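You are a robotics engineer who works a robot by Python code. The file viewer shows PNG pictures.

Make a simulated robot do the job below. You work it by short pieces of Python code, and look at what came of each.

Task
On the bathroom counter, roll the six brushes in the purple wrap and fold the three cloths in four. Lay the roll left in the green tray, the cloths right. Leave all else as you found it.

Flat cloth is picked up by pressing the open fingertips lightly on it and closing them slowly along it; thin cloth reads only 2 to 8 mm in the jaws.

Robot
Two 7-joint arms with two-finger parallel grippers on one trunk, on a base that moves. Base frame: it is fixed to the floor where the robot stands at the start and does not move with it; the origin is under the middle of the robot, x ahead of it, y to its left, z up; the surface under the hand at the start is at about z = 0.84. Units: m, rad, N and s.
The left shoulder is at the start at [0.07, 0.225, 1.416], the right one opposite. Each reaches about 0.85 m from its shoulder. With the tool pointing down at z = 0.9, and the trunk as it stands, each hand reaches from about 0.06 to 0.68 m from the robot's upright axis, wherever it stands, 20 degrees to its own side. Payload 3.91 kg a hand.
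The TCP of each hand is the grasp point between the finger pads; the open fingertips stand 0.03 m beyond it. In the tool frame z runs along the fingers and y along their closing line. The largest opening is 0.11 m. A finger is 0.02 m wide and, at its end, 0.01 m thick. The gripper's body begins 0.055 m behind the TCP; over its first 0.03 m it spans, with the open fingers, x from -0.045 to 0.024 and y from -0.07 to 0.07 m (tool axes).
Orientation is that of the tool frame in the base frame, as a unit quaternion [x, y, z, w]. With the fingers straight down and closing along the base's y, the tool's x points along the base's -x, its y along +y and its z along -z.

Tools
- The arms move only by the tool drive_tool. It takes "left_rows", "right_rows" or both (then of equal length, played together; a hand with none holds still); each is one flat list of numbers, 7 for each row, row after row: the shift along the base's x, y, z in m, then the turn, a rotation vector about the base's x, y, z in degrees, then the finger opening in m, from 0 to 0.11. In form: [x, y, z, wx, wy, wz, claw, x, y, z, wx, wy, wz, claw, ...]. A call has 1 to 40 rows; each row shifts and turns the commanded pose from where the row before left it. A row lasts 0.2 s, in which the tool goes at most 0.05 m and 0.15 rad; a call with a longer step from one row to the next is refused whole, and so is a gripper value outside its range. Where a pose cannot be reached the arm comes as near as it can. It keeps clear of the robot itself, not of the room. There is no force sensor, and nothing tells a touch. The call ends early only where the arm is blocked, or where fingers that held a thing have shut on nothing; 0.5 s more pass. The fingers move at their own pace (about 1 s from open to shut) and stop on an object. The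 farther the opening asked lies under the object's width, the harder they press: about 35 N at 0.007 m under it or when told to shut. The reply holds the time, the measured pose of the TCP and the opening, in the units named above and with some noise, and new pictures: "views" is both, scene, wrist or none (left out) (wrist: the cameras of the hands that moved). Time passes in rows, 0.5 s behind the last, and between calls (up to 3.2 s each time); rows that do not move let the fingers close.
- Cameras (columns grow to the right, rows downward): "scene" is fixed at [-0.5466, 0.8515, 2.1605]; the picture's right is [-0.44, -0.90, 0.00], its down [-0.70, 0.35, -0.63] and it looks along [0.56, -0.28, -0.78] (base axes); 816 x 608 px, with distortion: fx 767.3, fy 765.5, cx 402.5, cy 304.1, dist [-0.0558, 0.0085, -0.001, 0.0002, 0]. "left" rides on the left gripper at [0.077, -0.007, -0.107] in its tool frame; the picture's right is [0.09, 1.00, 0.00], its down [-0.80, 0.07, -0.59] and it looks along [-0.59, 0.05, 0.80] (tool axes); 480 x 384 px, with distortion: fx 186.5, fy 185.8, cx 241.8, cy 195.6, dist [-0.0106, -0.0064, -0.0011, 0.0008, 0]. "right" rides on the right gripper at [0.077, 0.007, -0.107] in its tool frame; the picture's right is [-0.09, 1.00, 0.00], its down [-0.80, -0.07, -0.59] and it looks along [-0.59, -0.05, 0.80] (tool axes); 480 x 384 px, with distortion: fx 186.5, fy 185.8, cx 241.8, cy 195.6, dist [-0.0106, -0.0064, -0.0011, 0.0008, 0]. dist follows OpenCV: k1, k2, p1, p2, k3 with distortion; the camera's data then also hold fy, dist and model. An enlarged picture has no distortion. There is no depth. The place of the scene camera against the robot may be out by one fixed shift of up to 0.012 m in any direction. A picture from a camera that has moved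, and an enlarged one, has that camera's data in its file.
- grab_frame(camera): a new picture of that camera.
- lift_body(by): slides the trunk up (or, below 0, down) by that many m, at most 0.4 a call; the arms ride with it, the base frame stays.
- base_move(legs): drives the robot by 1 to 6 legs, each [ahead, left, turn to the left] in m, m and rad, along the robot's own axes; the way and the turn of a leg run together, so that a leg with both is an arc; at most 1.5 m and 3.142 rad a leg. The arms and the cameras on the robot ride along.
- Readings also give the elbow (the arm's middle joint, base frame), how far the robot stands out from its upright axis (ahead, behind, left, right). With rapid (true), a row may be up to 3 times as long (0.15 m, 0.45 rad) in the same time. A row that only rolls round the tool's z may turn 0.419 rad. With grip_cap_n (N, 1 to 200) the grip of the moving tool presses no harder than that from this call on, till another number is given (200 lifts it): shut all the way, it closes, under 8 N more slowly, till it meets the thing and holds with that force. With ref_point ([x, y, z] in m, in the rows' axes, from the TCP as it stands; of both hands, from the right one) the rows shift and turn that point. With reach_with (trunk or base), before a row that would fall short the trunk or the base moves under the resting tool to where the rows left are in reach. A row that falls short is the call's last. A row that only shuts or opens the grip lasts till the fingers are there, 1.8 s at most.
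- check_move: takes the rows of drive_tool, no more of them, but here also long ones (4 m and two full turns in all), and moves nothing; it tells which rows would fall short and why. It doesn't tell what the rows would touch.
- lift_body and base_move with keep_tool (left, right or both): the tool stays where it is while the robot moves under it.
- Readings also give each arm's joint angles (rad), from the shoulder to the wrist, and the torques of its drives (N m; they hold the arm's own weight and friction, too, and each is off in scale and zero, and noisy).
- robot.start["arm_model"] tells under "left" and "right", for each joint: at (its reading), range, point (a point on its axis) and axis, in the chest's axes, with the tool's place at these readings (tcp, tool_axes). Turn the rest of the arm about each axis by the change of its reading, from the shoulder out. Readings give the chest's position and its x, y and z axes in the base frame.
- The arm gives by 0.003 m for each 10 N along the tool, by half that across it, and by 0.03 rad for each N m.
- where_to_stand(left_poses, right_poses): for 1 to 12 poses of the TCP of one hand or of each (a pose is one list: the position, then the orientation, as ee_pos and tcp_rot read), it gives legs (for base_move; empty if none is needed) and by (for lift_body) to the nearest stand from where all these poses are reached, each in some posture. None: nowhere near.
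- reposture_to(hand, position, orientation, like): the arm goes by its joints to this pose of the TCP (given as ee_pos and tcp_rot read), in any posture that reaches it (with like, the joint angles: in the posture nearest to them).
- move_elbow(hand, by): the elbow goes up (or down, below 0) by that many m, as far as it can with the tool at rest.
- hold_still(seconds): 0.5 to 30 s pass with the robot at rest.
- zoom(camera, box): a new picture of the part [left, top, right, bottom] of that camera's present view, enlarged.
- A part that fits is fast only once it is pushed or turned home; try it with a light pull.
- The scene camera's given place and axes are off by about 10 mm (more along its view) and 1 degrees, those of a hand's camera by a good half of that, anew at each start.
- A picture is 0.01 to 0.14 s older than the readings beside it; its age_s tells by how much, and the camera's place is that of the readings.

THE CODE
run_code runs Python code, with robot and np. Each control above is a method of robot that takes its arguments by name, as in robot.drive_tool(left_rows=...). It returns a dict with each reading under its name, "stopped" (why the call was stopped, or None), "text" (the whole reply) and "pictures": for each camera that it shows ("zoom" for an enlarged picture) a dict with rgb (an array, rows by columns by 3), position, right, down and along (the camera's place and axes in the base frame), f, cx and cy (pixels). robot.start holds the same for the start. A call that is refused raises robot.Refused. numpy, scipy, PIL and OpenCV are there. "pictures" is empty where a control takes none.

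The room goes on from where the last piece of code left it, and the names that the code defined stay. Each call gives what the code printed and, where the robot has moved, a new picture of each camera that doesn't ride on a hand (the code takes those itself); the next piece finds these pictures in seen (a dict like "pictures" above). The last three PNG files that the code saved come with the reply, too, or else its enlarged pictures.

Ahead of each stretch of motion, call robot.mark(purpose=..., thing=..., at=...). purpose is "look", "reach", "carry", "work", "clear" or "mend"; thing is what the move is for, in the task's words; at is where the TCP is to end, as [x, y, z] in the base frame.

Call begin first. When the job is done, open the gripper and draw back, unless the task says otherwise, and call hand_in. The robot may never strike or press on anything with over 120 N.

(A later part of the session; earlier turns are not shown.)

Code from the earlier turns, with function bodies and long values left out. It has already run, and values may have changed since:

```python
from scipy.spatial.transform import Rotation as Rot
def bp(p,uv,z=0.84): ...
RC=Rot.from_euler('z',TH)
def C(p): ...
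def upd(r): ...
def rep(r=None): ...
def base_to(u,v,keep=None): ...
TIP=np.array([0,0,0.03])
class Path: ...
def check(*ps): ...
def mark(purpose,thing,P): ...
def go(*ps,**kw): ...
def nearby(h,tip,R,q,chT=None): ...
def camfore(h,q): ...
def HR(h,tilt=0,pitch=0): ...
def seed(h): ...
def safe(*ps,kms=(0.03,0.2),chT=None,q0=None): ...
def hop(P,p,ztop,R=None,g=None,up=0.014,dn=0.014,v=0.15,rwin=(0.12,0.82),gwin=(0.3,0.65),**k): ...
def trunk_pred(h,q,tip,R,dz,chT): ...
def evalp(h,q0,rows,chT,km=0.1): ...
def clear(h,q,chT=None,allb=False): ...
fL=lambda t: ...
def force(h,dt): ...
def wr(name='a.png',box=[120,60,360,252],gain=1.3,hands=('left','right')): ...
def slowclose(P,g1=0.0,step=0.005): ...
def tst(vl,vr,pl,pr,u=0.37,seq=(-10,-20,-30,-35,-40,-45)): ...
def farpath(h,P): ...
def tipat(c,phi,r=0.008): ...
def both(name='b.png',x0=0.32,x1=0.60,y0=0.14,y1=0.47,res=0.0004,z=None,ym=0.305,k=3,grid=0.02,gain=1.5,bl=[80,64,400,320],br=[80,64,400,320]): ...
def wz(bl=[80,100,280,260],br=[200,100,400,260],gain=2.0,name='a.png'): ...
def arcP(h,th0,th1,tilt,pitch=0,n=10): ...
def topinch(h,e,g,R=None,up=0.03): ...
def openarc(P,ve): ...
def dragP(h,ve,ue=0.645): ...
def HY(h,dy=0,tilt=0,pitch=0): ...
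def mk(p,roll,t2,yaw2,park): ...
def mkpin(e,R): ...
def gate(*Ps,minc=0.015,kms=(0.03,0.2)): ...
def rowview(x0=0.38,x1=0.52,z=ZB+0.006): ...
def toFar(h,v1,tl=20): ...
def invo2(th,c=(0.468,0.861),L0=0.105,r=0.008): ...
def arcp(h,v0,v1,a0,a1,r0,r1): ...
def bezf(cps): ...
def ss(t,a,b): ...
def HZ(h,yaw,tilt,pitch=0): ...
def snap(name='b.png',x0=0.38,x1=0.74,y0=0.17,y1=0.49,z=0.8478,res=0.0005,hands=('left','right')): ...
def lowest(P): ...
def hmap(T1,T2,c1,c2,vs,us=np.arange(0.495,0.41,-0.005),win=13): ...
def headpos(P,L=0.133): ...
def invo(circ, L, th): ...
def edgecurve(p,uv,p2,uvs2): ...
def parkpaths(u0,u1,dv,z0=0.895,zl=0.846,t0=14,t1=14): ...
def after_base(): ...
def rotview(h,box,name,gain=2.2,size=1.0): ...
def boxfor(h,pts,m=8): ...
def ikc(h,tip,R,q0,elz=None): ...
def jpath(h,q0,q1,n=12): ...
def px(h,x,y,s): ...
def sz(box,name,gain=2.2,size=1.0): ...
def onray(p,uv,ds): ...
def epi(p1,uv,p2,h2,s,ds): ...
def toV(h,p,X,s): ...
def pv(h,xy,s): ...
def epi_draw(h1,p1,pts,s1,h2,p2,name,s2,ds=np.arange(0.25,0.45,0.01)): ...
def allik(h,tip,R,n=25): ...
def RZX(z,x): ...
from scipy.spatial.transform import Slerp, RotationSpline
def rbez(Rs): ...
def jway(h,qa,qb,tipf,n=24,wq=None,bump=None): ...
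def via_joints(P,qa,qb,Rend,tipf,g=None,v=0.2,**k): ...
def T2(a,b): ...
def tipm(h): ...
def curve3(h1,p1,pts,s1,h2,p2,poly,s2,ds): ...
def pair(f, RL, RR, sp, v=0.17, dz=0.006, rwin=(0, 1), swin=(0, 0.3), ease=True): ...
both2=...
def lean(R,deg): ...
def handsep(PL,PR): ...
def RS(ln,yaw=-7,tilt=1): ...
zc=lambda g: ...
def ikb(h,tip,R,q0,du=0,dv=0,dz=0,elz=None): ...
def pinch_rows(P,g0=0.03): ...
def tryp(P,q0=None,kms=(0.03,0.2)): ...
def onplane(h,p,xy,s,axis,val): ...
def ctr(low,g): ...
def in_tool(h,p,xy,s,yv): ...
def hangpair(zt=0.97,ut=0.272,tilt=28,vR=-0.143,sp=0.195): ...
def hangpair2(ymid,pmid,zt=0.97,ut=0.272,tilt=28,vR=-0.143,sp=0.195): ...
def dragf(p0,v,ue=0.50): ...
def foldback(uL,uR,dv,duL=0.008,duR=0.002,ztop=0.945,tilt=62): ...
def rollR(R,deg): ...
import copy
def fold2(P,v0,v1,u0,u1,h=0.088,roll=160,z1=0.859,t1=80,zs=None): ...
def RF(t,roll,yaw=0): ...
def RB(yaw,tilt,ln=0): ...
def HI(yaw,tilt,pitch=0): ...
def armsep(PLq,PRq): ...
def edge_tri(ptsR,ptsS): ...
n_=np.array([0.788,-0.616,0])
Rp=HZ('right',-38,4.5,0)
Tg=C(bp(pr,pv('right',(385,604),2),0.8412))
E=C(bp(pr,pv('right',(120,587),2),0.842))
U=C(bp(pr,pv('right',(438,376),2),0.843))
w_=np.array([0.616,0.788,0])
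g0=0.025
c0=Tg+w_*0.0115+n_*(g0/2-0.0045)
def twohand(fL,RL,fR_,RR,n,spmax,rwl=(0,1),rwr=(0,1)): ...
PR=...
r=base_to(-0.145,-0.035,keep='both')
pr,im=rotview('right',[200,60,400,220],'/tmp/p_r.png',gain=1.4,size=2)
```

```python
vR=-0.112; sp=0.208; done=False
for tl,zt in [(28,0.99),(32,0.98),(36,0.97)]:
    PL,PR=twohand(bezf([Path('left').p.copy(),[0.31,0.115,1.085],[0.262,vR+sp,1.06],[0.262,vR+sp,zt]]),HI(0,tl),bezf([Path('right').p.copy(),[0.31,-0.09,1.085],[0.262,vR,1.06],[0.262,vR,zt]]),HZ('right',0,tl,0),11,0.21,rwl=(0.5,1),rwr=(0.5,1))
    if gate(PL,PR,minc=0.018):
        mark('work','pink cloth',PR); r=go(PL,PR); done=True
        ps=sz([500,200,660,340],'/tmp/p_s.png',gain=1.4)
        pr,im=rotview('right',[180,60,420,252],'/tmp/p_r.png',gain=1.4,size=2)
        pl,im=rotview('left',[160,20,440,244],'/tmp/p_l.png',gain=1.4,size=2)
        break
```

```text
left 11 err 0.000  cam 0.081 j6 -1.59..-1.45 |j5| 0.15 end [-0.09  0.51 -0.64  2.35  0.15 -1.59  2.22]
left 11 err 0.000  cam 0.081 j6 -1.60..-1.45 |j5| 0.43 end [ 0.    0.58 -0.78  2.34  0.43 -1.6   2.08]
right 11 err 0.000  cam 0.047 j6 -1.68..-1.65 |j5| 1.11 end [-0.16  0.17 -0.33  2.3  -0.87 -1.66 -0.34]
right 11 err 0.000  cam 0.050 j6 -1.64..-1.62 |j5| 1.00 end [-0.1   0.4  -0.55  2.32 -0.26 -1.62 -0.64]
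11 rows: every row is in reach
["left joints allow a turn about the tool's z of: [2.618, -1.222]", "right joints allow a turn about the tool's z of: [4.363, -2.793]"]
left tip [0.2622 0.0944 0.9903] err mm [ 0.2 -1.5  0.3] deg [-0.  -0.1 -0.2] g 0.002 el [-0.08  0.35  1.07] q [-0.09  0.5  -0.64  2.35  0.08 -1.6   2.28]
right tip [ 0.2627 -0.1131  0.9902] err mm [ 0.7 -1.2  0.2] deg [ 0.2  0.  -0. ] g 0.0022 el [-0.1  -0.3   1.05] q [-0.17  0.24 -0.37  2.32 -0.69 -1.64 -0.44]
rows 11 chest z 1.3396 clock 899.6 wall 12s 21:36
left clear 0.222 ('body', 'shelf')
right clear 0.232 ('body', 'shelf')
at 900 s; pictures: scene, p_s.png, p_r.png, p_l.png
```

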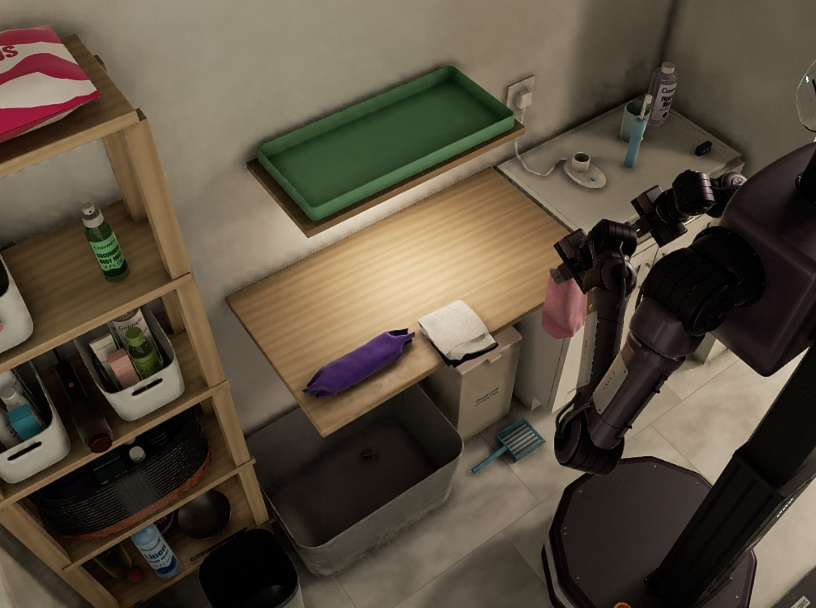

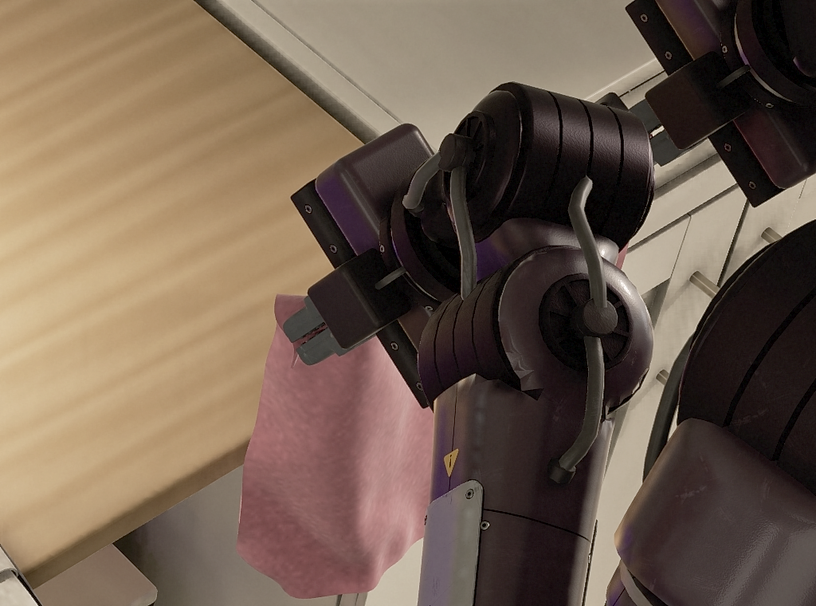

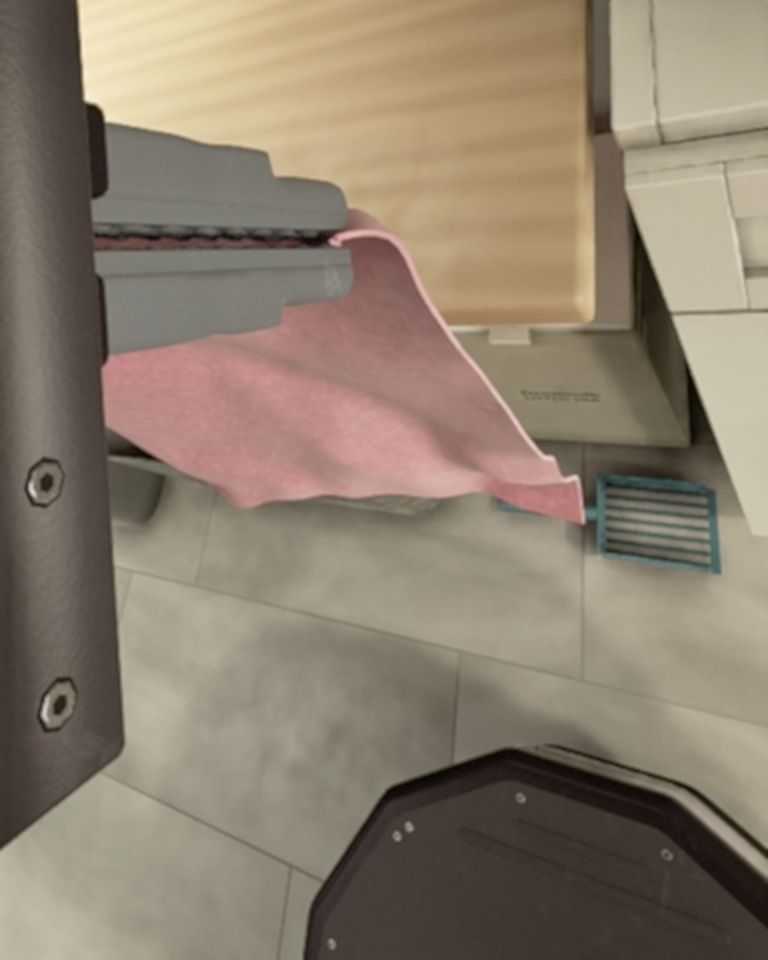

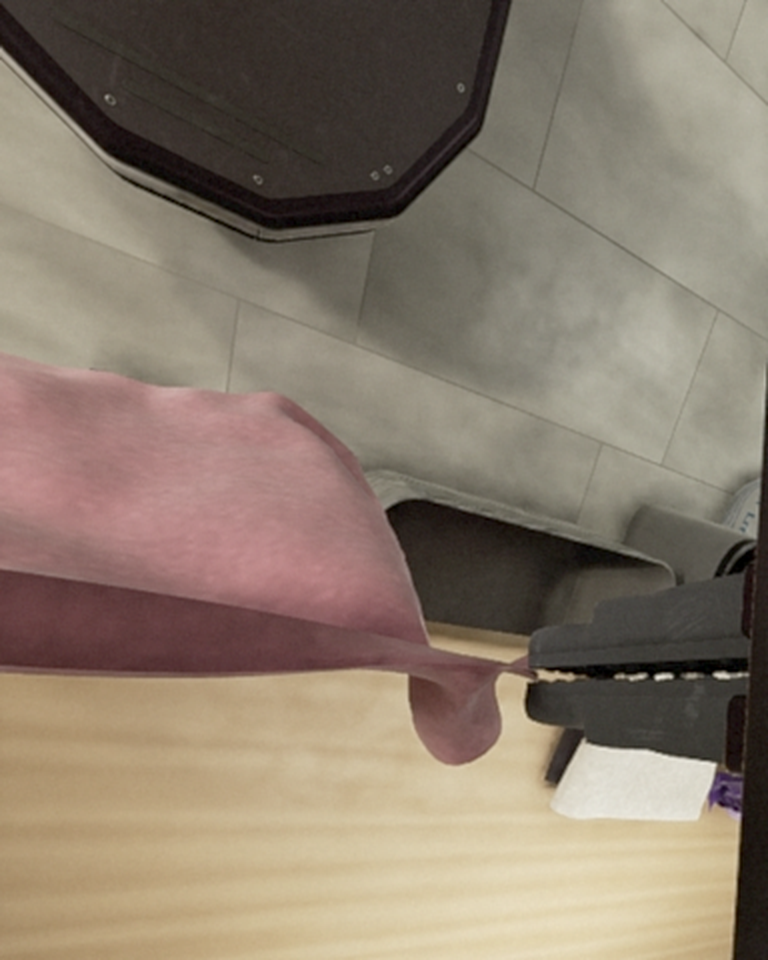

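```python
ps=sz([500,200,660,340],'/tmp/p_s0.png',gain=1.4)
pr,im=rotview('right',[180,60,420,252],None); pl,im=rotview('left',[160,20,440,244],None)
for a in [(380,585),(365,593),(290,597),(240,545)]:
    print(a,T2(('scene',ps,a,1),('left',pl,(278,393),2)),T2(('scene',ps,a,1),('right',pr,(250,505),2)))
print(T2(('left',pl,(278,393),2),('right',pr,(250,505),2)))
print('loop',T2(('scene',ps,(275,297),1),('left',pl,(455,765),2)),'Atip',T2(('scene',ps,(293,368),1),('left',pl,(525,657),2)))
for xy in [(585,522),(500,490)]: print([np.round(onplane('right',pr,xy,2,2,z),3) for z in (0.76,0.78)])
for xy in [(240,545),(245,460),(290,597)]: print(xy,[np.round(C(bp(ps,xy,z)),3) for z in (0.76,0.78,0.8,0.85)])
pz=sz([535,255,595,345],'/tmp/p_s.png',gain=1.5)
```

```text
(380, 585) (array([0.22986287, 0.03695285, 0.78765948]), np.float64(2.6)) (array([0.23309488, 0.03277547, 0.78192008]), np.float64(2.7))
(365, 593) (array([0.23300603, 0.03908983, 0.7771996 ]), np.float64(2.0)) (array([0.23542829, 0.03816003, 0.77501549]), np.float64(0.5))
(290, 597) (array([0.24995682, 0.04989391, 0.75231042]), np.float64(32.4)) (array([0.25128282, 0.05822775, 0.75480446]), np.float64(19.6))
(240, 545) (array([0.26212939, 0.05700646, 0.7798961 ]), np.float64(64.0)) (array([0.26777533, 0.0608171 , 0.76444133]), np.float64(47.2))
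(array([0.23400262, 0.03863983, 0.77461104]), np.float64(2.0))
loop (array([0.2987954 , 0.07900928, 0.97516821]), np.float64(1.1)) Atip (array([0.26622806, 0.09541702, 0.96502191]), np.float64(1.6))
[array([ 0.25 , -0.121,  0.76 ]), array([ 0.247, -0.125,  0.78 ])]
[array([ 0.26 , -0.085,  0.76 ]), array([ 0.256, -0.092,  0.78 ])]
(240, 545) [array([0.304, 0.061, 0.76 ]), array([0.294, 0.073, 0.78 ]), array([0.284, 0.085, 0.8  ]), array([0.258, 0.116, 0.85 ])]
(245, 460) [array([0.347, 0.019, 0.76 ]), array([0.336, 0.032, 0.78 ]), array([0.325, 0.045, 0.8  ]), array([0.298, 0.077, 0.85 ])]
(290, 597) [array([0.263, 0.062, 0.76 ]), array([0.253, 0.075, 0.78 ]), array([0.244, 0.087, 0.8  ]), array([0.22 , 0.118, 0.85 ])]
at 900 s; pictures: p_s0.png, p_s.png
```

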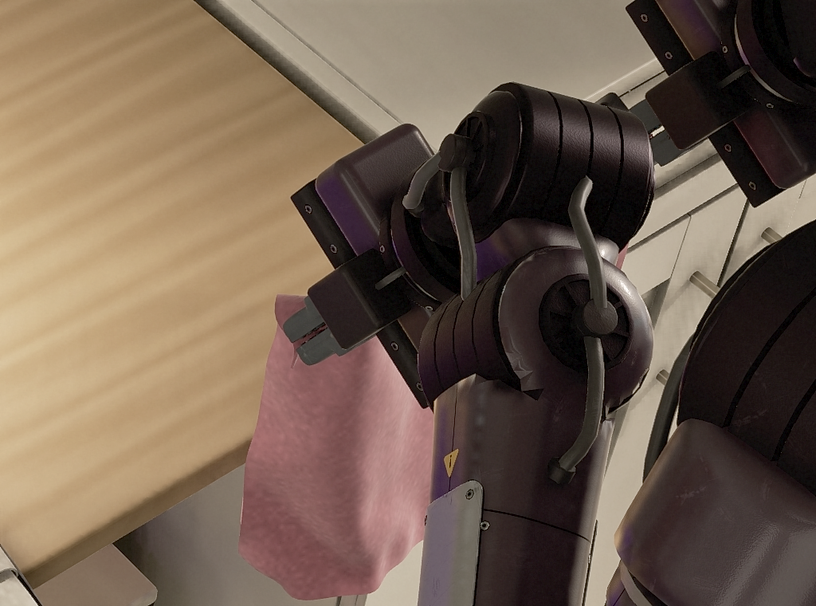

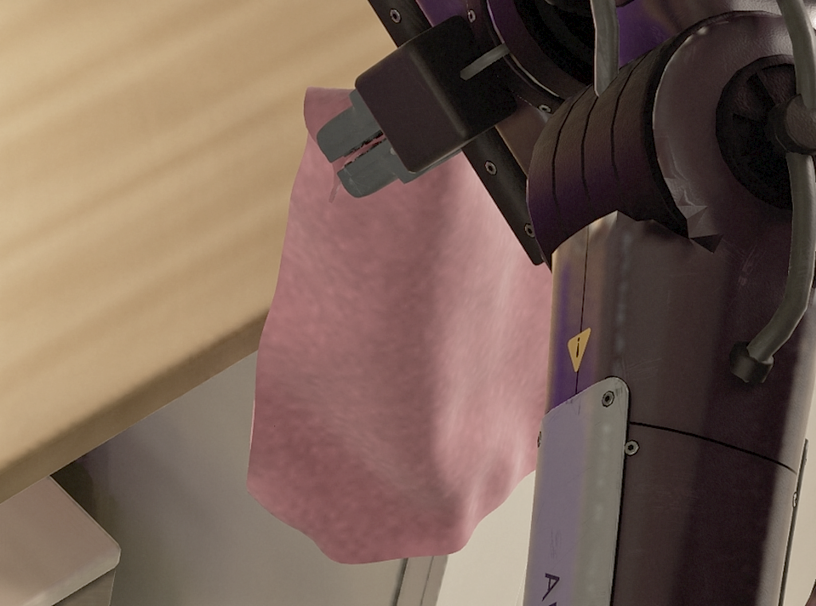

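```python
vR=-0.142; sp=0.208
def shifted(f,dv): return lambda t: f(t)+np.array([0,dv,0])
PL=Path('left'); PR=Path('right'); pr0=PR.p.copy(); pl0=PL.p.copy()
f1=bezf([pr0,[0.26,-0.085,0.95],[0.255,-0.062,0.895],[0.275,-0.075,0.89]])
f2=bezf([[0.275,-0.075,0.89],[0.29,-0.10,0.888],[0.305,-0.145,0.885],[0.345,vR-0.002,0.872]])
PR.curve(f1,HZ('right',0,26,0),0.0,v=0.1,ease=(True,False)); PR.curve(f2,None,0.0,v=0.07,ease=(False,True))
for (p,R_,g),k in zip(PR.rows,range(99)): PL._add(p+[0,sp,0],HI(0,28-2*min(k/6,1)),0.0)
print(len(PL.rows),min(handsep(PL,PR)))
if gate(PL,PR,minc=0.018):
    mark('work','pink cloth',PR); r=go(PL,PR)
    ps=sz([490,220,630,350],'/tmp/p_s.png',gain=1.4)
    pl,im=rotview('left',[160,20,440,244],'/tmp/p_l.png',gain=1.4,size=2)
```

```text
16 0.058
left 16 err 0.000  cam 0.081 j6 -1.57..-1.30 |j5| 0.23 end [ 0.04  0.26 -0.65  1.81  0.22 -1.32  2.05]
left 16 err 0.000  cam 0.081 j6 -1.57..-1.29 |j5| 0.53 end [ 0.    0.17 -0.64  1.79  0.52 -1.29  1.71]
right 16 err 0.000  cam 0.051 j6 -1.63..-1.23 |j5| 0.68 end [ 0.15  0.49 -0.57  1.83 -0.68 -1.23 -0.22]
right 16 err 0.000  cam 0.051 j6 -1.63..-1.25 |j5| 0.61 end [ 0.09  0.44 -0.52  1.84 -0.56 -1.25 -0.38]
16 rows: every row is in reach
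["left joints allow a turn about the tool's z of: [6.283, -1.92]", "right joints allow a turn about the tool's z of: [3.665, -4.363]"]
left tip [0.3449 0.0631 0.8719] err mm [-0.  -0.8 -0.1] deg [-0.   0.1 -0.1] g 0.002 el [-0.03  0.29  1.05] q [ 0.06  0.31 -0.67  1.82  0.07 -1.33  2.23]
right tip [ 0.3453 -0.1455  0.8723] err mm [ 0.3 -1.5  0.3] deg [ 0.1  0.  -0.1] g 0.0022 el [-0.01 -0.38  1.08] q [ 0.15  0.52 -0.58  1.85 -0.72 -1.21 -0.16]
rows 16 chest z 1.3396 clock 904.2 wall 14s 21:37
left clear 0.107 ('body', 'counter')
right clear 0.107 ('body', 'counter')
at 905 s; pictures: scene, p_s.png, p_l.png
```

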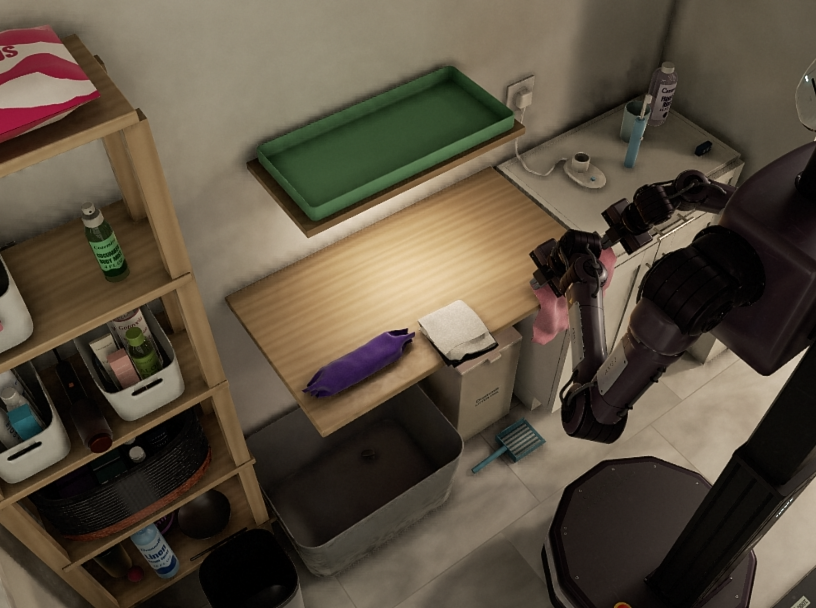

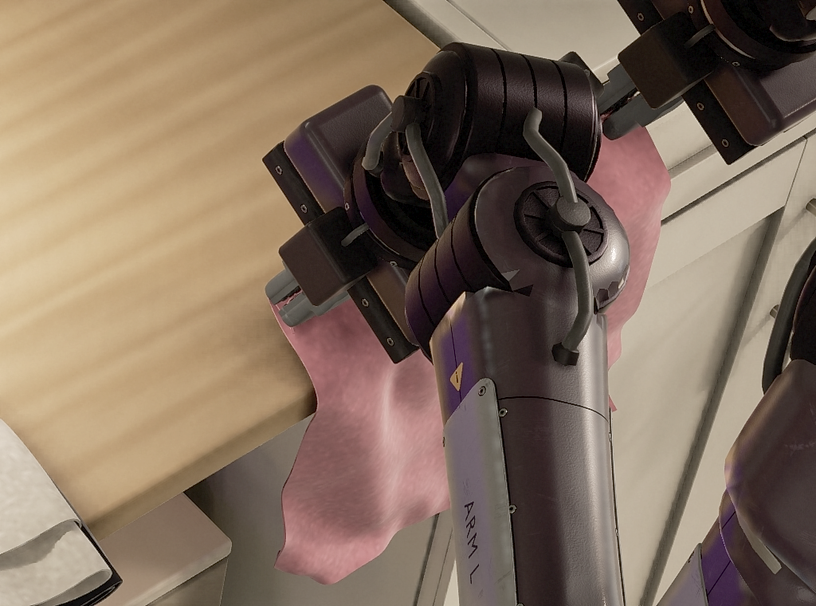

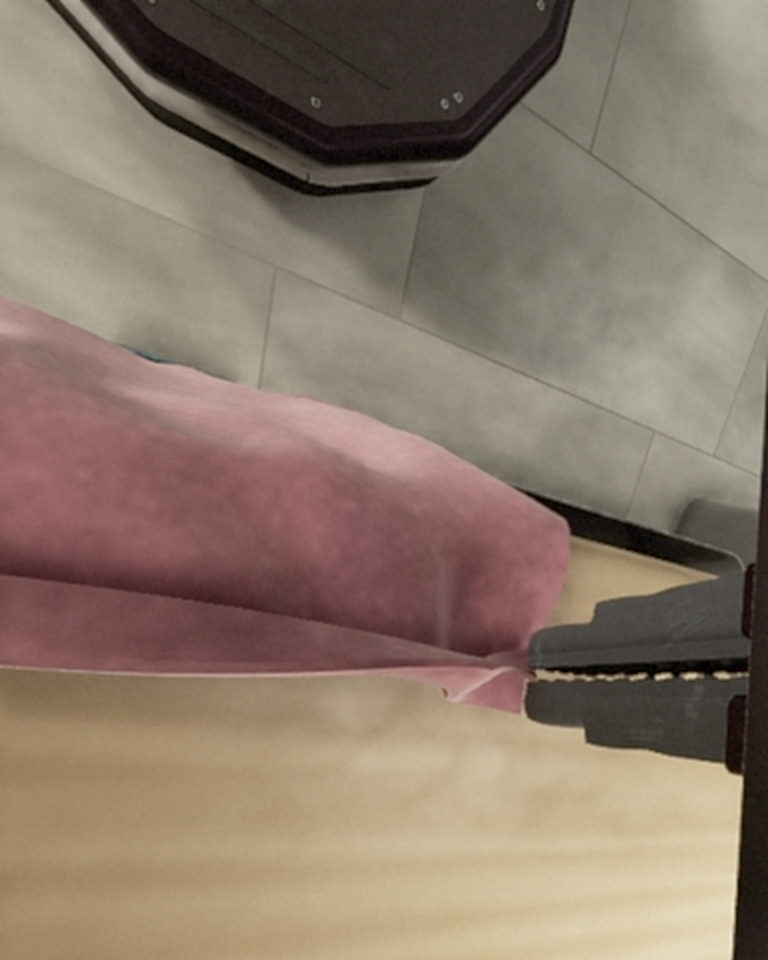

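```python
PL=Path('left'); PR=Path('right'); sp=0.211; vR=-0.146
PR.curve(bezf([PR.p.copy(),[0.40,vR,0.86],[0.505,vR,0.86]]),HZ('right',0,24,0),0.0,v=0.1)
n=len(PR.rows)
for k,(p,R_,g) in enumerate(PR.rows): PL._add(p+[0,0.208+(sp-0.208)*min(1,(k+1)/4),0],HI(0,26-2*(k+1)/n),0.0)
if gate(PL,PR,minc=0.018):
    mark('work','pink cloth',PR); r=go(PL,PR)
    ps=sz([480,200,640,330],'/tmp/p_s.png',gain=1.4)
    both2('/tmp/p_o.png',x0=0.26,x1=0.56,y0=-0.2,y1=0.12,gain=1.3)
```

```text
left 10 err 0.000  cam 0.081 j6 -1.32..-1.19 |j5| 0.05 end [ 0.46 -0.01 -0.42  1.15 -0.03 -1.19  2.02]
left 10 err 0.000  cam 0.081 j6 -1.32..-1.18 |j5| 0.22 end [ 0.43 -0.1  -0.35  1.14  0.22 -1.18  1.72]
right 10 err 0.000  cam 0.073 j6 -1.21..-1.04 |j5| 0.73 end [ 0.61  0.27 -0.62  1.14 -0.69 -1.04 -0.36]
right 10 err 0.000  cam 0.073 j6 -1.21..-1.01 |j5| 0.75 end [ 0.64  0.29 -0.67  1.13 -0.72 -1.01 -0.3 ]
10 rows: every row is in reach
["left joints allow a turn about the tool's z of: [6.283, -0.873]", "right joints allow a turn about the tool's z of: [2.618, -4.189]"]
left tip [0.5056 0.0634 0.86  ] err mm [ 0.6 -1.6 -0. ] deg [ 0.1  0.1 -0.2] g 0.002 el [0.08 0.2  1.08] q [ 0.46  0.   -0.44  1.17 -0.05 -1.2   2.05]
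right tip [ 0.5055 -0.1471  0.8601] err mm [ 0.4 -1.2  0.1] deg [ 0.2 -0.1  0.1] g 0.0022 el [ 0.11 -0.31  1.11] q [ 0.59  0.28 -0.6   1.17 -0.69 -1.04 -0.37]
rows 10 chest z 1.3396 clock 908.0 wall 10s 21:38
left clear 0.063 ('j6', 'shelf')
right clear 0.070 ('body', 'counter')
at 908 s; pictures: scene, p_s.png, p_o.png
```

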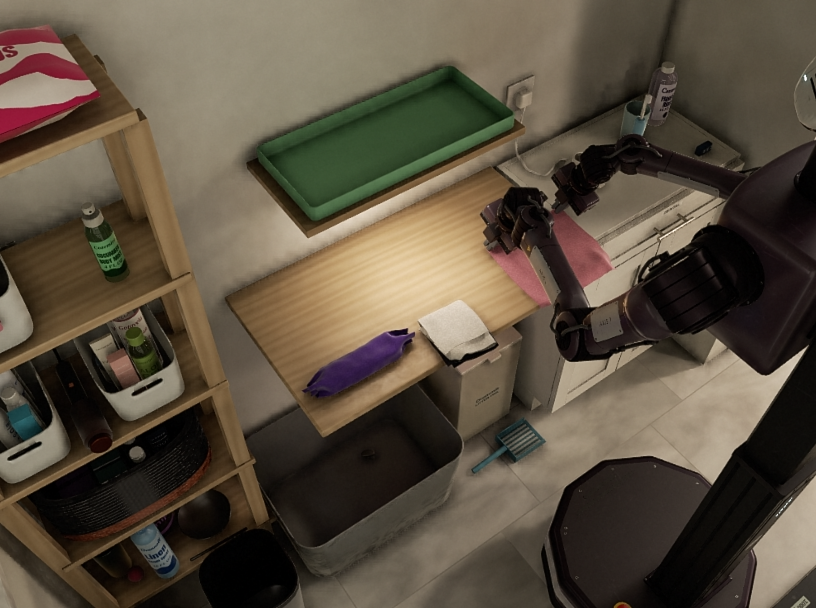

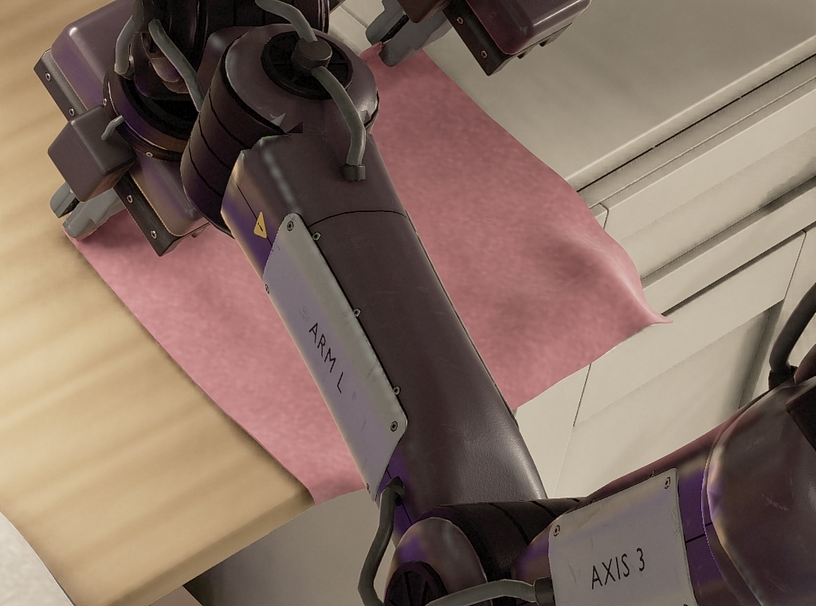

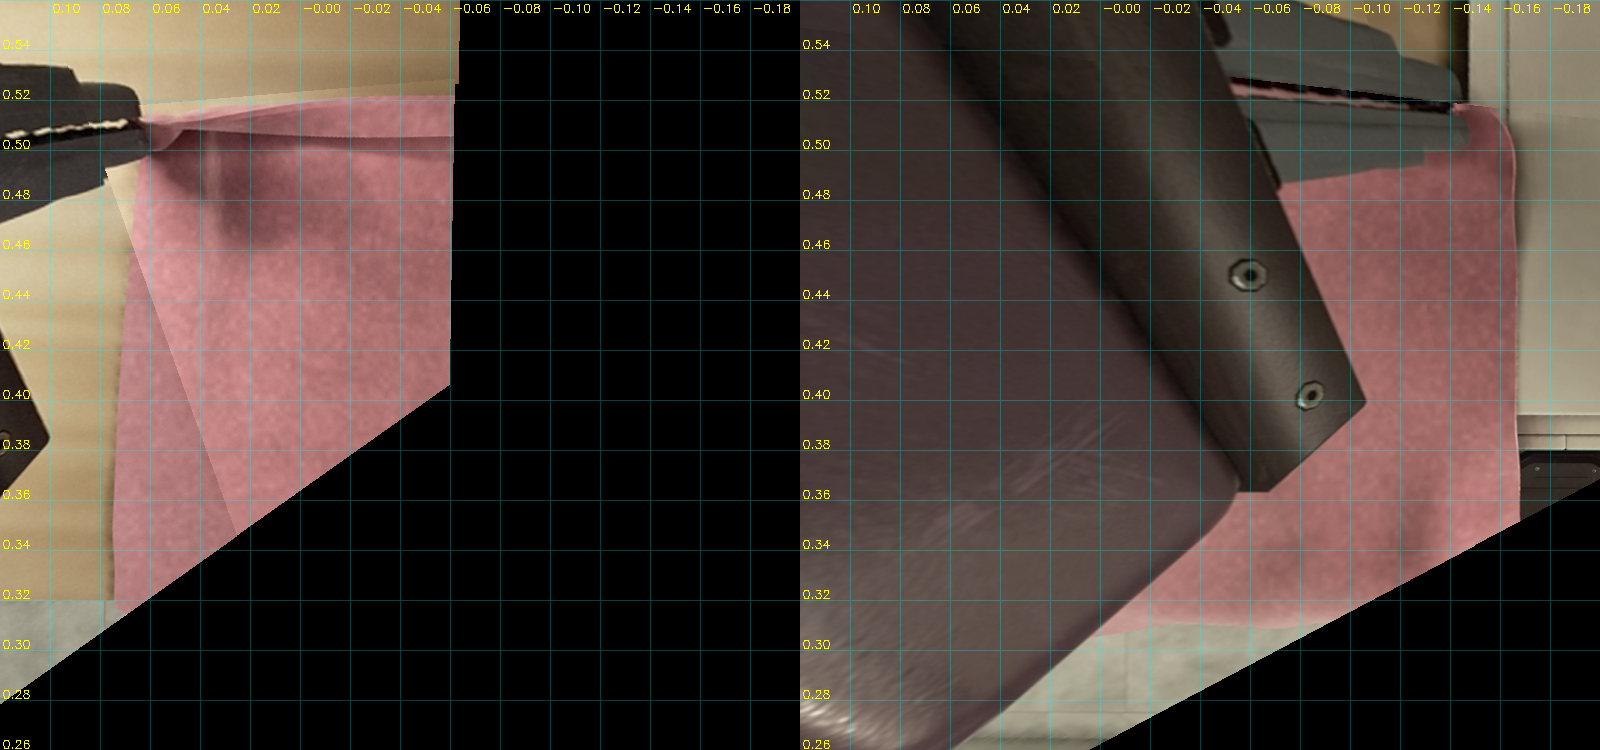

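```python
for n,xy in [('hemL',(315,503)),('hemL2',(360,490)),('hemM',(515,408)),('hemR2',(590,366)),('hemR',(672,321)),('Redge',(600,225))]:
    print(n,[np.round(C(bp(ps,xy,z)),3).tolist() for z in (0.842,0.835,0.825,0.815)])
```

```text
hemL [[0.302, 0.079, 0.842], [0.306, 0.075, 0.835], [0.311, 0.069, 0.825], [0.316, 0.062, 0.815]]
hemL2 [[0.295, 0.057, 0.842], [0.299, 0.052, 0.835], [0.305, 0.046, 0.825], [0.31, 0.039, 0.815]]
hemM [[0.29, -0.038, 0.842], [0.294, -0.043, 0.835], [0.299, -0.051, 0.825], [0.305, -0.058, 0.815]]
hemR2 [[0.289, -0.087, 0.842], [0.292, -0.092, 0.835], [0.298, -0.1, 0.825], [0.303, -0.107, 0.815]]
hemR [[0.287, -0.14, 0.842], [0.29, -0.146, 0.835], [0.296, -0.154, 0.825], [0.301, -0.162, 0.815]]
Redge [[0.355, -0.158, 0.842], [0.359, -0.163, 0.835], [0.364, -0.172, 0.825], [0.37, -0.18, 0.815]]
at 908 s; pictures: none, as the robot has not moved
```

```python
PL=Path('left'); PR=Path('right'); ztop=0.94
for P,ue,v1,Rf in ((PL,0.332,0.055,HI(0,62)),(PR,0.306,-0.152,HZ('right',0,62,0))):
    p0=P.p.copy()
    P.curve(bezf([p0,[p0[0]-0.01,p0[1]+(v1-p0[1])*0.3,ztop],[ue+0.03,v1,ztop],[ue,v1,0.858]]),Rf,0.0,v=0.14,n=16,rwin=(0.1,0.95))
print(len(PL.rows),len(PR.rows),min(handsep(PL,PR)),[round(float(np.linalg.norm(a[0]-b[0])),3) for a,b in zip(PL.rows,PR.rows)])
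if gate(PL,PR,minc=0.018):
    mark('work','pink cloth',PR); r=go(PL,PR)
    pr,im=rotview('right',[140,60,340,220],'/tmp/p_r.png',gain=1.4,size=2)
    pl,im=rotview('left',[120,20,400,244],'/tmp/p_l.png',gain=1.4,size=2)
    ps=sz([490,220,640,332],'/tmp/p_s.png',gain=1.4)
```

```text
16 16 0.059 [0.211, 0.211, 0.211, 0.21, 0.21, 0.209, 0.209, 0.209, 0.209, 0.208, 0.208, 0.208, 0.208, 0.208, 0.209, 0.209]
left 16 err 0.000 shel 0.055(j6,r2) cam 0.081 j6 -1.26..-0.58 |j5| 1.04 end [ 0.11  0.45 -1.28  1.65  1.04 -0.58  2.02]
left 16 err 0.000 shel 0.057(j6,r2) cam 0.081 j6 -1.26..-0.34 |j5| 0.82 end [-0.23  0.24 -0.82  1.69  0.78 -0.34  1.73]
right 16 err 0.000  cam 0.077 j6 -1.12..-0.74 |j5| 1.22 end [ 0.45  0.7  -1.79  1.75  1.22 -0.74 -0.84]
right 16 err 0.000  cam 0.077 j6 -1.11..-0.65 |j5| 1.16 end [ 0.27  0.7  -1.57  1.77  1.14 -0.65 -0.92]
16 rows: every row is in reach
["left joints allow a turn about the tool's z of: [5.934, -1.571]", "right joints allow a turn about the tool's z of: [4.712, -2.443]"]
left tip [0.332  0.0538 0.8579] err mm [ 0.  -1.2 -0.2] deg [ 0.1 -0.2 -0.2] g 0.002 el [0.01 0.33 1.08] q [ 0.28  0.48 -1.51  1.63  1.13 -0.69  2.13]
right tip [ 0.3063 -0.1534  0.8579] err mm [ 0.3 -1.5 -0.1] deg [0.2 0.1 0.1] g 0.0022 el [ 0.03 -0.42  1.12] q [ 0.44  0.72 -1.77  1.76  1.2  -0.73 -0.83]
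rows 16 chest z 1.3399 clock 911.8 wall 15s 21:39
left clear 0.084 ('body', 'counter')
right clear 0.104 ('body', 'counter')
at 912 s; pictures: scene, p_r.png, p_l.png, p_s.png
```

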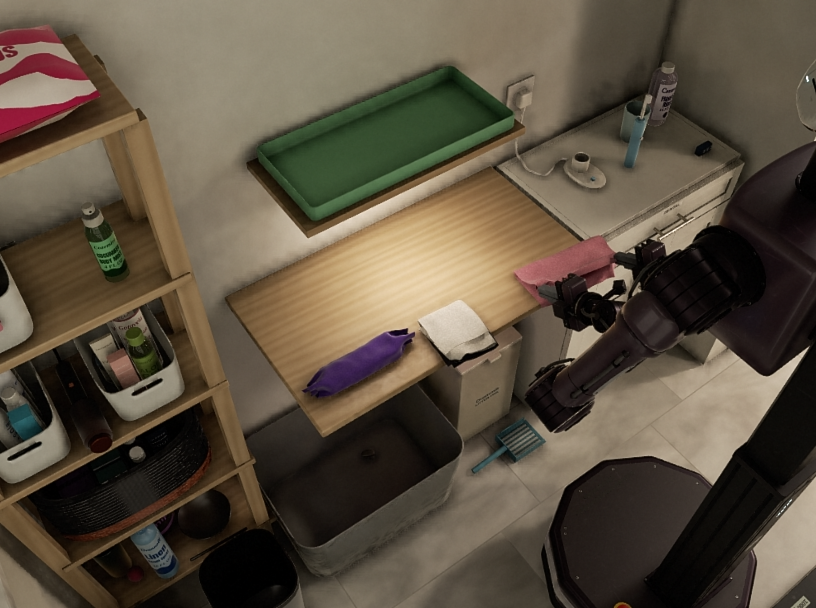

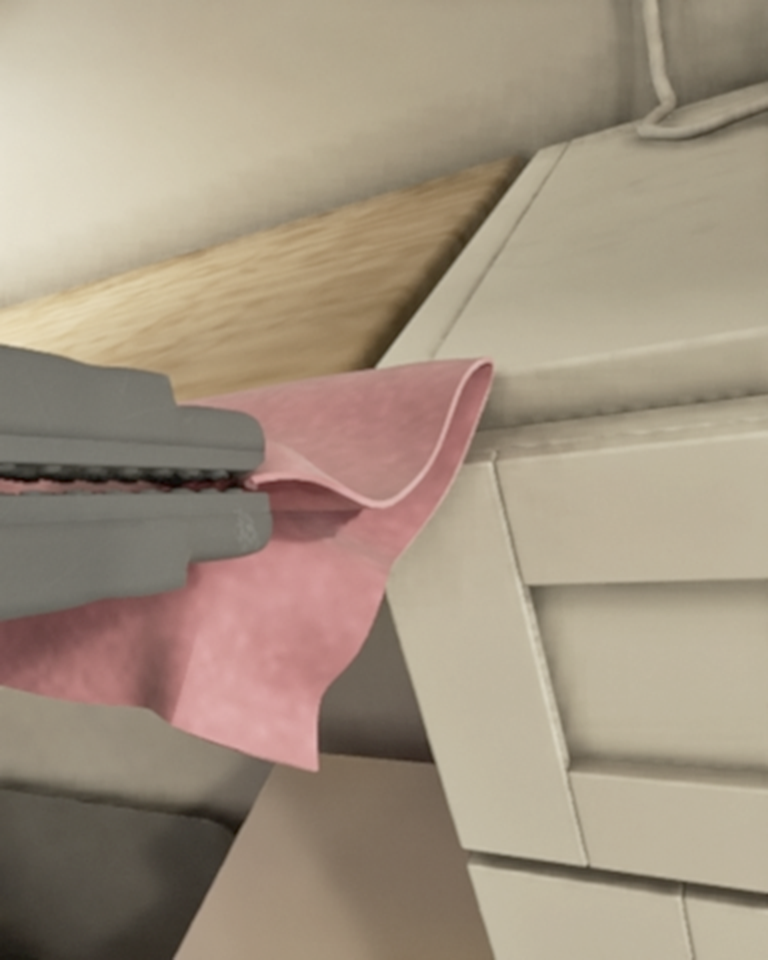

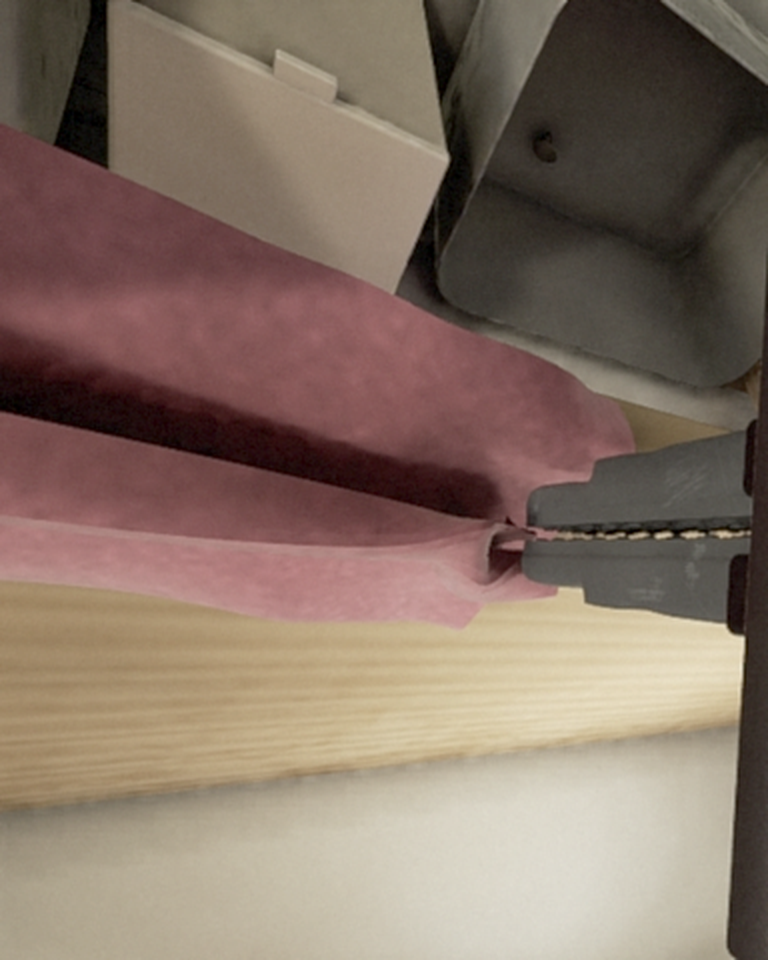

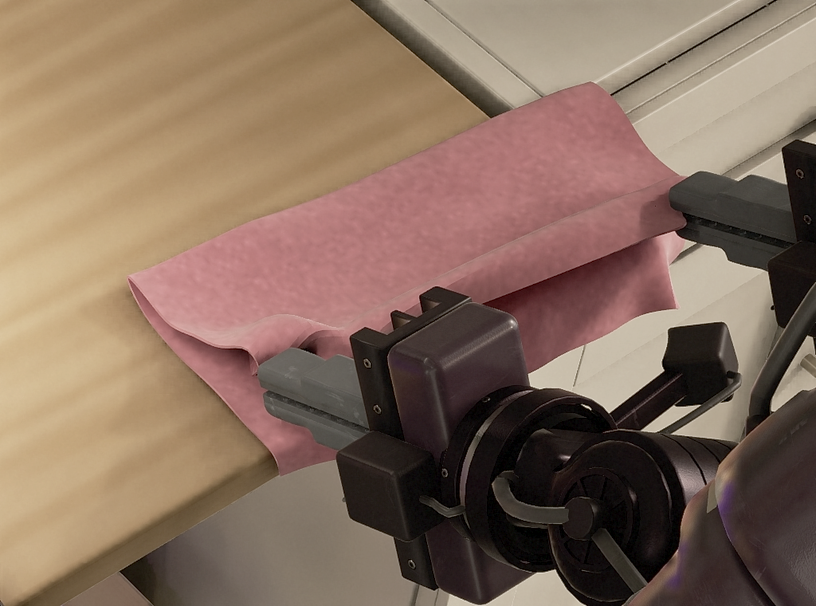

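```python
print('spineR',T2(('scene',ps,(593,82),1),('right',pr,(488,360),2)))
print('hemR',T2(('scene',ps,(677,309),1),('right',pr,(318,770),2)))
for n,xy,z in [('spineL',(128,277),0.845),('spineM',(300,207),0.848),('hemL',(280,475),0.836),('topL dip',(175,330),0.848),('topL2',(252,352),0.858),('topL3',(254,375),0.852),('tophemM',(520,288),0.85),('tophemM ridge',(520,240),0.858),('hemM',(560,352),0.82)]:
    print(n,np.round(C(bp(ps,xy,z)),3))
for xy in [(320,700),(385,580),(470,450)]: print(xy,[np.round(onplane('right',pr,xy,2,1,v),3) for v in (-0.165,-0.172)])
print('dipR',[np.round(onplane('right',pr,(378,506),2,1,v),3) for v in (-0.165,-0.172)])
```

```text
spineR (array([ 0.38747359, -0.18230953,  0.84500196]), np.float64(1.1))
hemR (array([ 0.29771381, -0.15617533,  0.79726237]), np.float64(7.9))
spineL [0.418 0.059 0.845]
spineM [ 0.404 -0.025  0.848]
hemL [0.304 0.073 0.836]
topL dip [0.382 0.064 0.848]
topL2 [0.348 0.053 0.858]
topL3 [0.342 0.057 0.852]
tophemM [ 0.314 -0.067  0.85 ]
tophemM ridge [ 0.329 -0.08   0.858]
hemM [ 0.294 -0.078  0.82 ]
(320, 700) [array([ 0.296, -0.165,  0.82 ]), array([ 0.284, -0.172,  0.83 ])]
(385, 580) [array([ 0.337, -0.165,  0.818]), array([ 0.321, -0.172,  0.829])]
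(470, 450) [array([ 0.419, -0.165,  0.809]), array([ 0.394, -0.172,  0.82 ])]
dipR [array([ 0.345, -0.165,  0.832]), array([ 0.328, -0.172,  0.841])]
at 912 s; pictures: none, as the robot has not moved
```

```python
PL=Path('left'); PR=Path('right'); pl0=PL.p.copy(); pr0=PR.p.copy()
PL.hold(1,0.014); PL.hold(2); PR.hold(1,0.014); PR.hold(2)
PR.curve(bezf([pr0,pr0+[-0.03,-0.003,0.016],[0.245,-0.156,0.865]]),HZ('right',0,72,0),0.03,v=0.1,ease=(True,False))
fRr=lambda t: rollR(HZ('right',0,72+12*t,0),180*t)
PR.curve(bezf([PR.p.copy(),[0.235,-0.153,0.84],[0.245,-0.149,0.818]]),None,0.085,v=0.1,fR=fRr,w=0.148,ease=(False,True),gwin=(0.5,1))
PL.curve(bezf([pl0,pl0+[-0.03,0,0.02],[0.27,0.10,0.93],[0.29,0.20,0.95]]),HI(-15,55),0.03,v=0.15,gwin=(0.3,0.7),rwin=(0.2,1))
PL.curve(bezf([PL.p.copy(),PL.p+[0,0.01,0]]),None,0.03,fR=lambda t: rollR(HI(-15,55),0),n=1)
while len(PL.rows)<len(PR.rows): PL.hold(1)
print(len(PL.rows),len(PR.rows),min(handsep(PL,PR)))
if gate(PL,PR,minc=0.018):
    mark('clear','pink cloth',PR); r=go(PL,PR,grip_cap_n=200)
    pr,im=rotview('right',[100,60,380,284],'/tmp/p_r.png',gain=1.4,size=2)
    ps=sz([490,220,640,332],'/tmp/p_s.png',gain=1.4)
```

```text
29 29 0.061
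left 29 err 0.000  cam 0.081 j6 -0.69..-0.52 |j5| 1.14 end [ 0.16  1.39 -1.21  2.24  0.47 -0.52  2.58]
left 29 err 0.000  cam 0.081 j6 -0.64..-0.49 |j5| 1.08 end [-0.4   1.28 -0.59  2.24  0.35 -0.49  2.49]
right 29 err 0.000  cam 0.081 j6 -0.73..0.32 |j5| 1.42 end [-0.32  0.32 -0.93  1.34  1.06  0.32  2.1 ]
right 29 err 0.000  cam 0.081 j6 -0.70..0.58 |j5| 1.30 end [-0.59  0.04 -0.37  1.46  0.42  0.58  1.66]
29 rows: every row is in reach
["left joints allow a turn about the tool's z of: [5.585, -0.349]", "right joints allow a turn about the tool's z of: [1.571, -5.236]"]
left tip [0.2902 0.2091 0.9501] err mm [ 0.2 -1.   0.1] deg [0.1 0.1 0.2] g 0.0299 el [-0.04  0.5   1.27] q [ 0.4   1.4  -1.48  2.25  0.52 -0.55  2.58]
right tip [ 0.2456 -0.1498  0.8185] err mm [ 0.6 -0.7  0.6] deg [-0.1  0.1 -0.2] g 0.0854 el [-0.16 -0.31  1.06] q [-0.37  0.3  -0.85  1.37  0.99  0.37  2.05]
rows 29 chest z 1.3394 clock 919.2 wall 14s 21:40
left clear 0.159 ('body', 'counter')
right clear 0.155 ('body', 'counter')
at 919 s; pictures: scene, p_r.png, p_s.png
```

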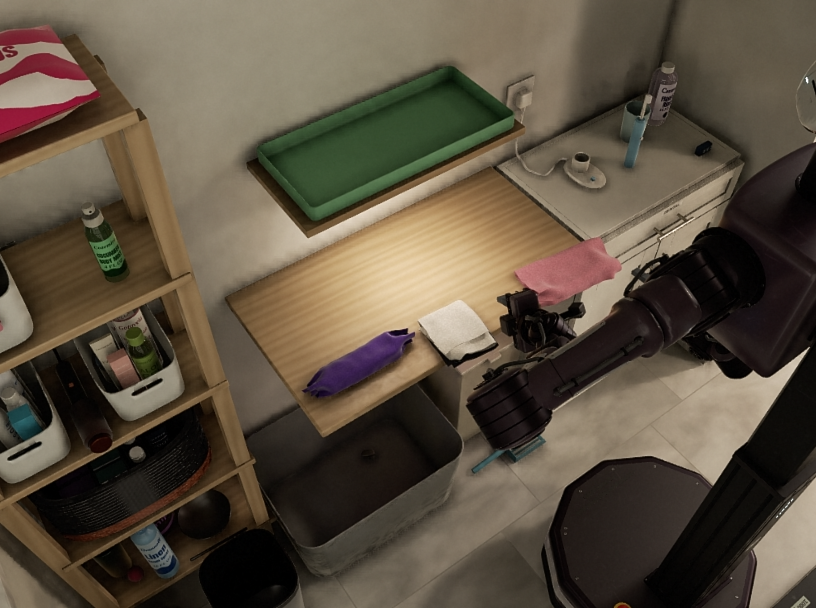

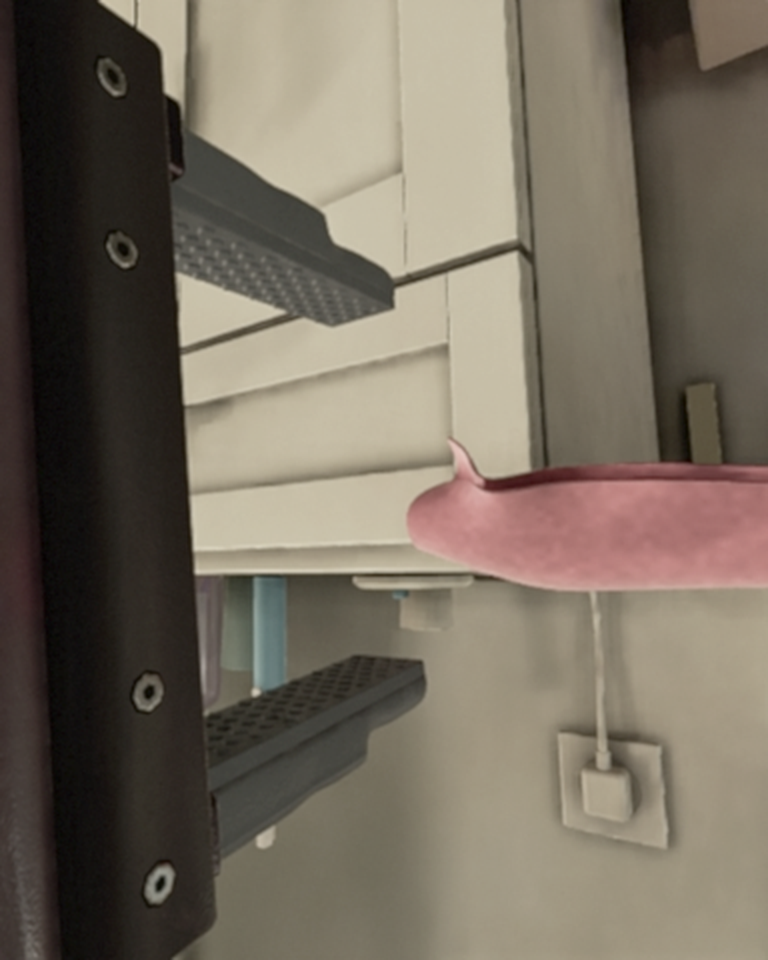

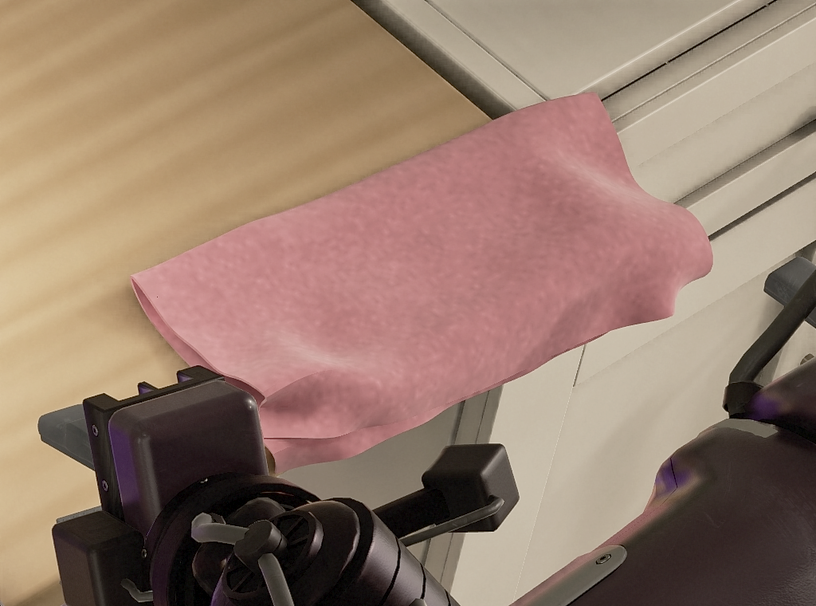

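```python
def RF(t,roll,yaw=0): return rollR(HZ('right',yaw,t,0),180-roll)
R2=RF(84,0,-3); R3=RF(84,0,-7); yup=R2.apply([0,1,0]); yup=yup*np.sign(yup[2])
PR=Path('right')
PR.line(ctr([0.371,-0.151,0.774],0.088),R2,0.088,v=0.1)
for low,g,t in [([0.371,-0.152,0.786],0.08,0.1),([0.367,-0.156,0.797],0.068,0.3),([0.362,-0.161,0.809],0.055,0.55),([0.358,-0.164,0.82],0.04,0.8),([0.355,-0.166,0.829],0.027,1),([0.354,-0.166,0.835],0.016,1)]:
    PR._add(ctr(low,g),RF(84,0,-3-4*t),g)
def fold3(P,p1,h=0.086,roll=160,t1=78,y0=-7,y1=-7):
    p0=P.p.copy(); p1=np.array(p1)
    def fp(t):
        a=np.pi*t; s=(1-np.cos(a))/2; return np.array([p0[0]+(p1[0]-p0[0])*s,p0[1]+(p1[1]-p0[1])*s,p0[2]+(p1[2]-p0[2])*t+h*max(np.sin(a),0)**0.9])
    P.curve(fp,None,0.0,v=0.12,fR=lambda t: RF(84+(t1-84)*t,roll*np.interp(t,[0,0.15,0.5,0.8,1],[0,0.17,0.62,0.9,1]),y0+(y1-y0)*t),w=0.145); return P
Pt=copy.deepcopy(PR); fold3(Pt,[0.379,0.043,0.858]); print(len(Pt.rows)); tryp(Pt)
if len(Pt.rows)<=40: check(Pt)
if gate(PR,minc=0.012):
    mark('reach','pink cloth',PR); r=go(PR,grip_cap_n=200)
    ps=sz([490,220,640,332],'/tmp/p_s.png',gain=1.4)
    pr,im=rotview('right',[100,100,380,324],'/tmp/p_r.png',gain=1.4,size=2)
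```

```text
35
right 35 err 0.000 coun 0.019(body,r34) cam 0.081 j6 -0.18..0.36 |j5| 1.23 [ 0.18 -0.25 -1.17  0.79  1.2  -0.12 -0.74] el [-0.01 -0.15  1.06]
right 35 err 0.000 coun 0.019(body,r34) cam 0.081 j6 0.01..0.40 |j5| 1.09 [ 0.07 -0.31 -0.92  0.86  1.08  0.1  -0.92] el [-0.04 -0.13  1.06]
35 rows: right hand would fall short: row 34 (row 34: the arm would meet the robot's body; short by 0.021 m and 0.105 rad; another posture of the arm reaches the last pose; with reach_with the robot looks for a place from which the rows are in reach)
right 14 err 0.000 coun 0.022(body,r8) cam 0.081 j6 0.24..0.36 |j5| 0.97 end [-0.21  0.17 -0.67  1.34  0.84  0.24  1.94]
right 14 err 0.000 coun 0.022(body,r8) cam 0.081 j6 0.38..0.40 |j5| 0.93 end [-0.34 -0.03 -0.34  1.4   0.49  0.39  1.67]
14 rows: every row is in reach
["right joints allow a turn about the tool's z of: [1.396, -5.411]"]
right tip [ 0.3552 -0.1668  0.843 ] err mm [ 0.4 -0.7  0.2] deg [ 0.   0.4 -0.1] g 0.0163 el [-0.1  -0.29  1.05] q [-0.17  0.23 -0.78  1.33  0.93  0.18  2.01]
rows 14 chest z 1.3399 clock 922.3 wall 7s 21:41
right clear 0.044 ('body', 'counter')
at 922 s; pictures: scene, p_s.png, p_r.png
```

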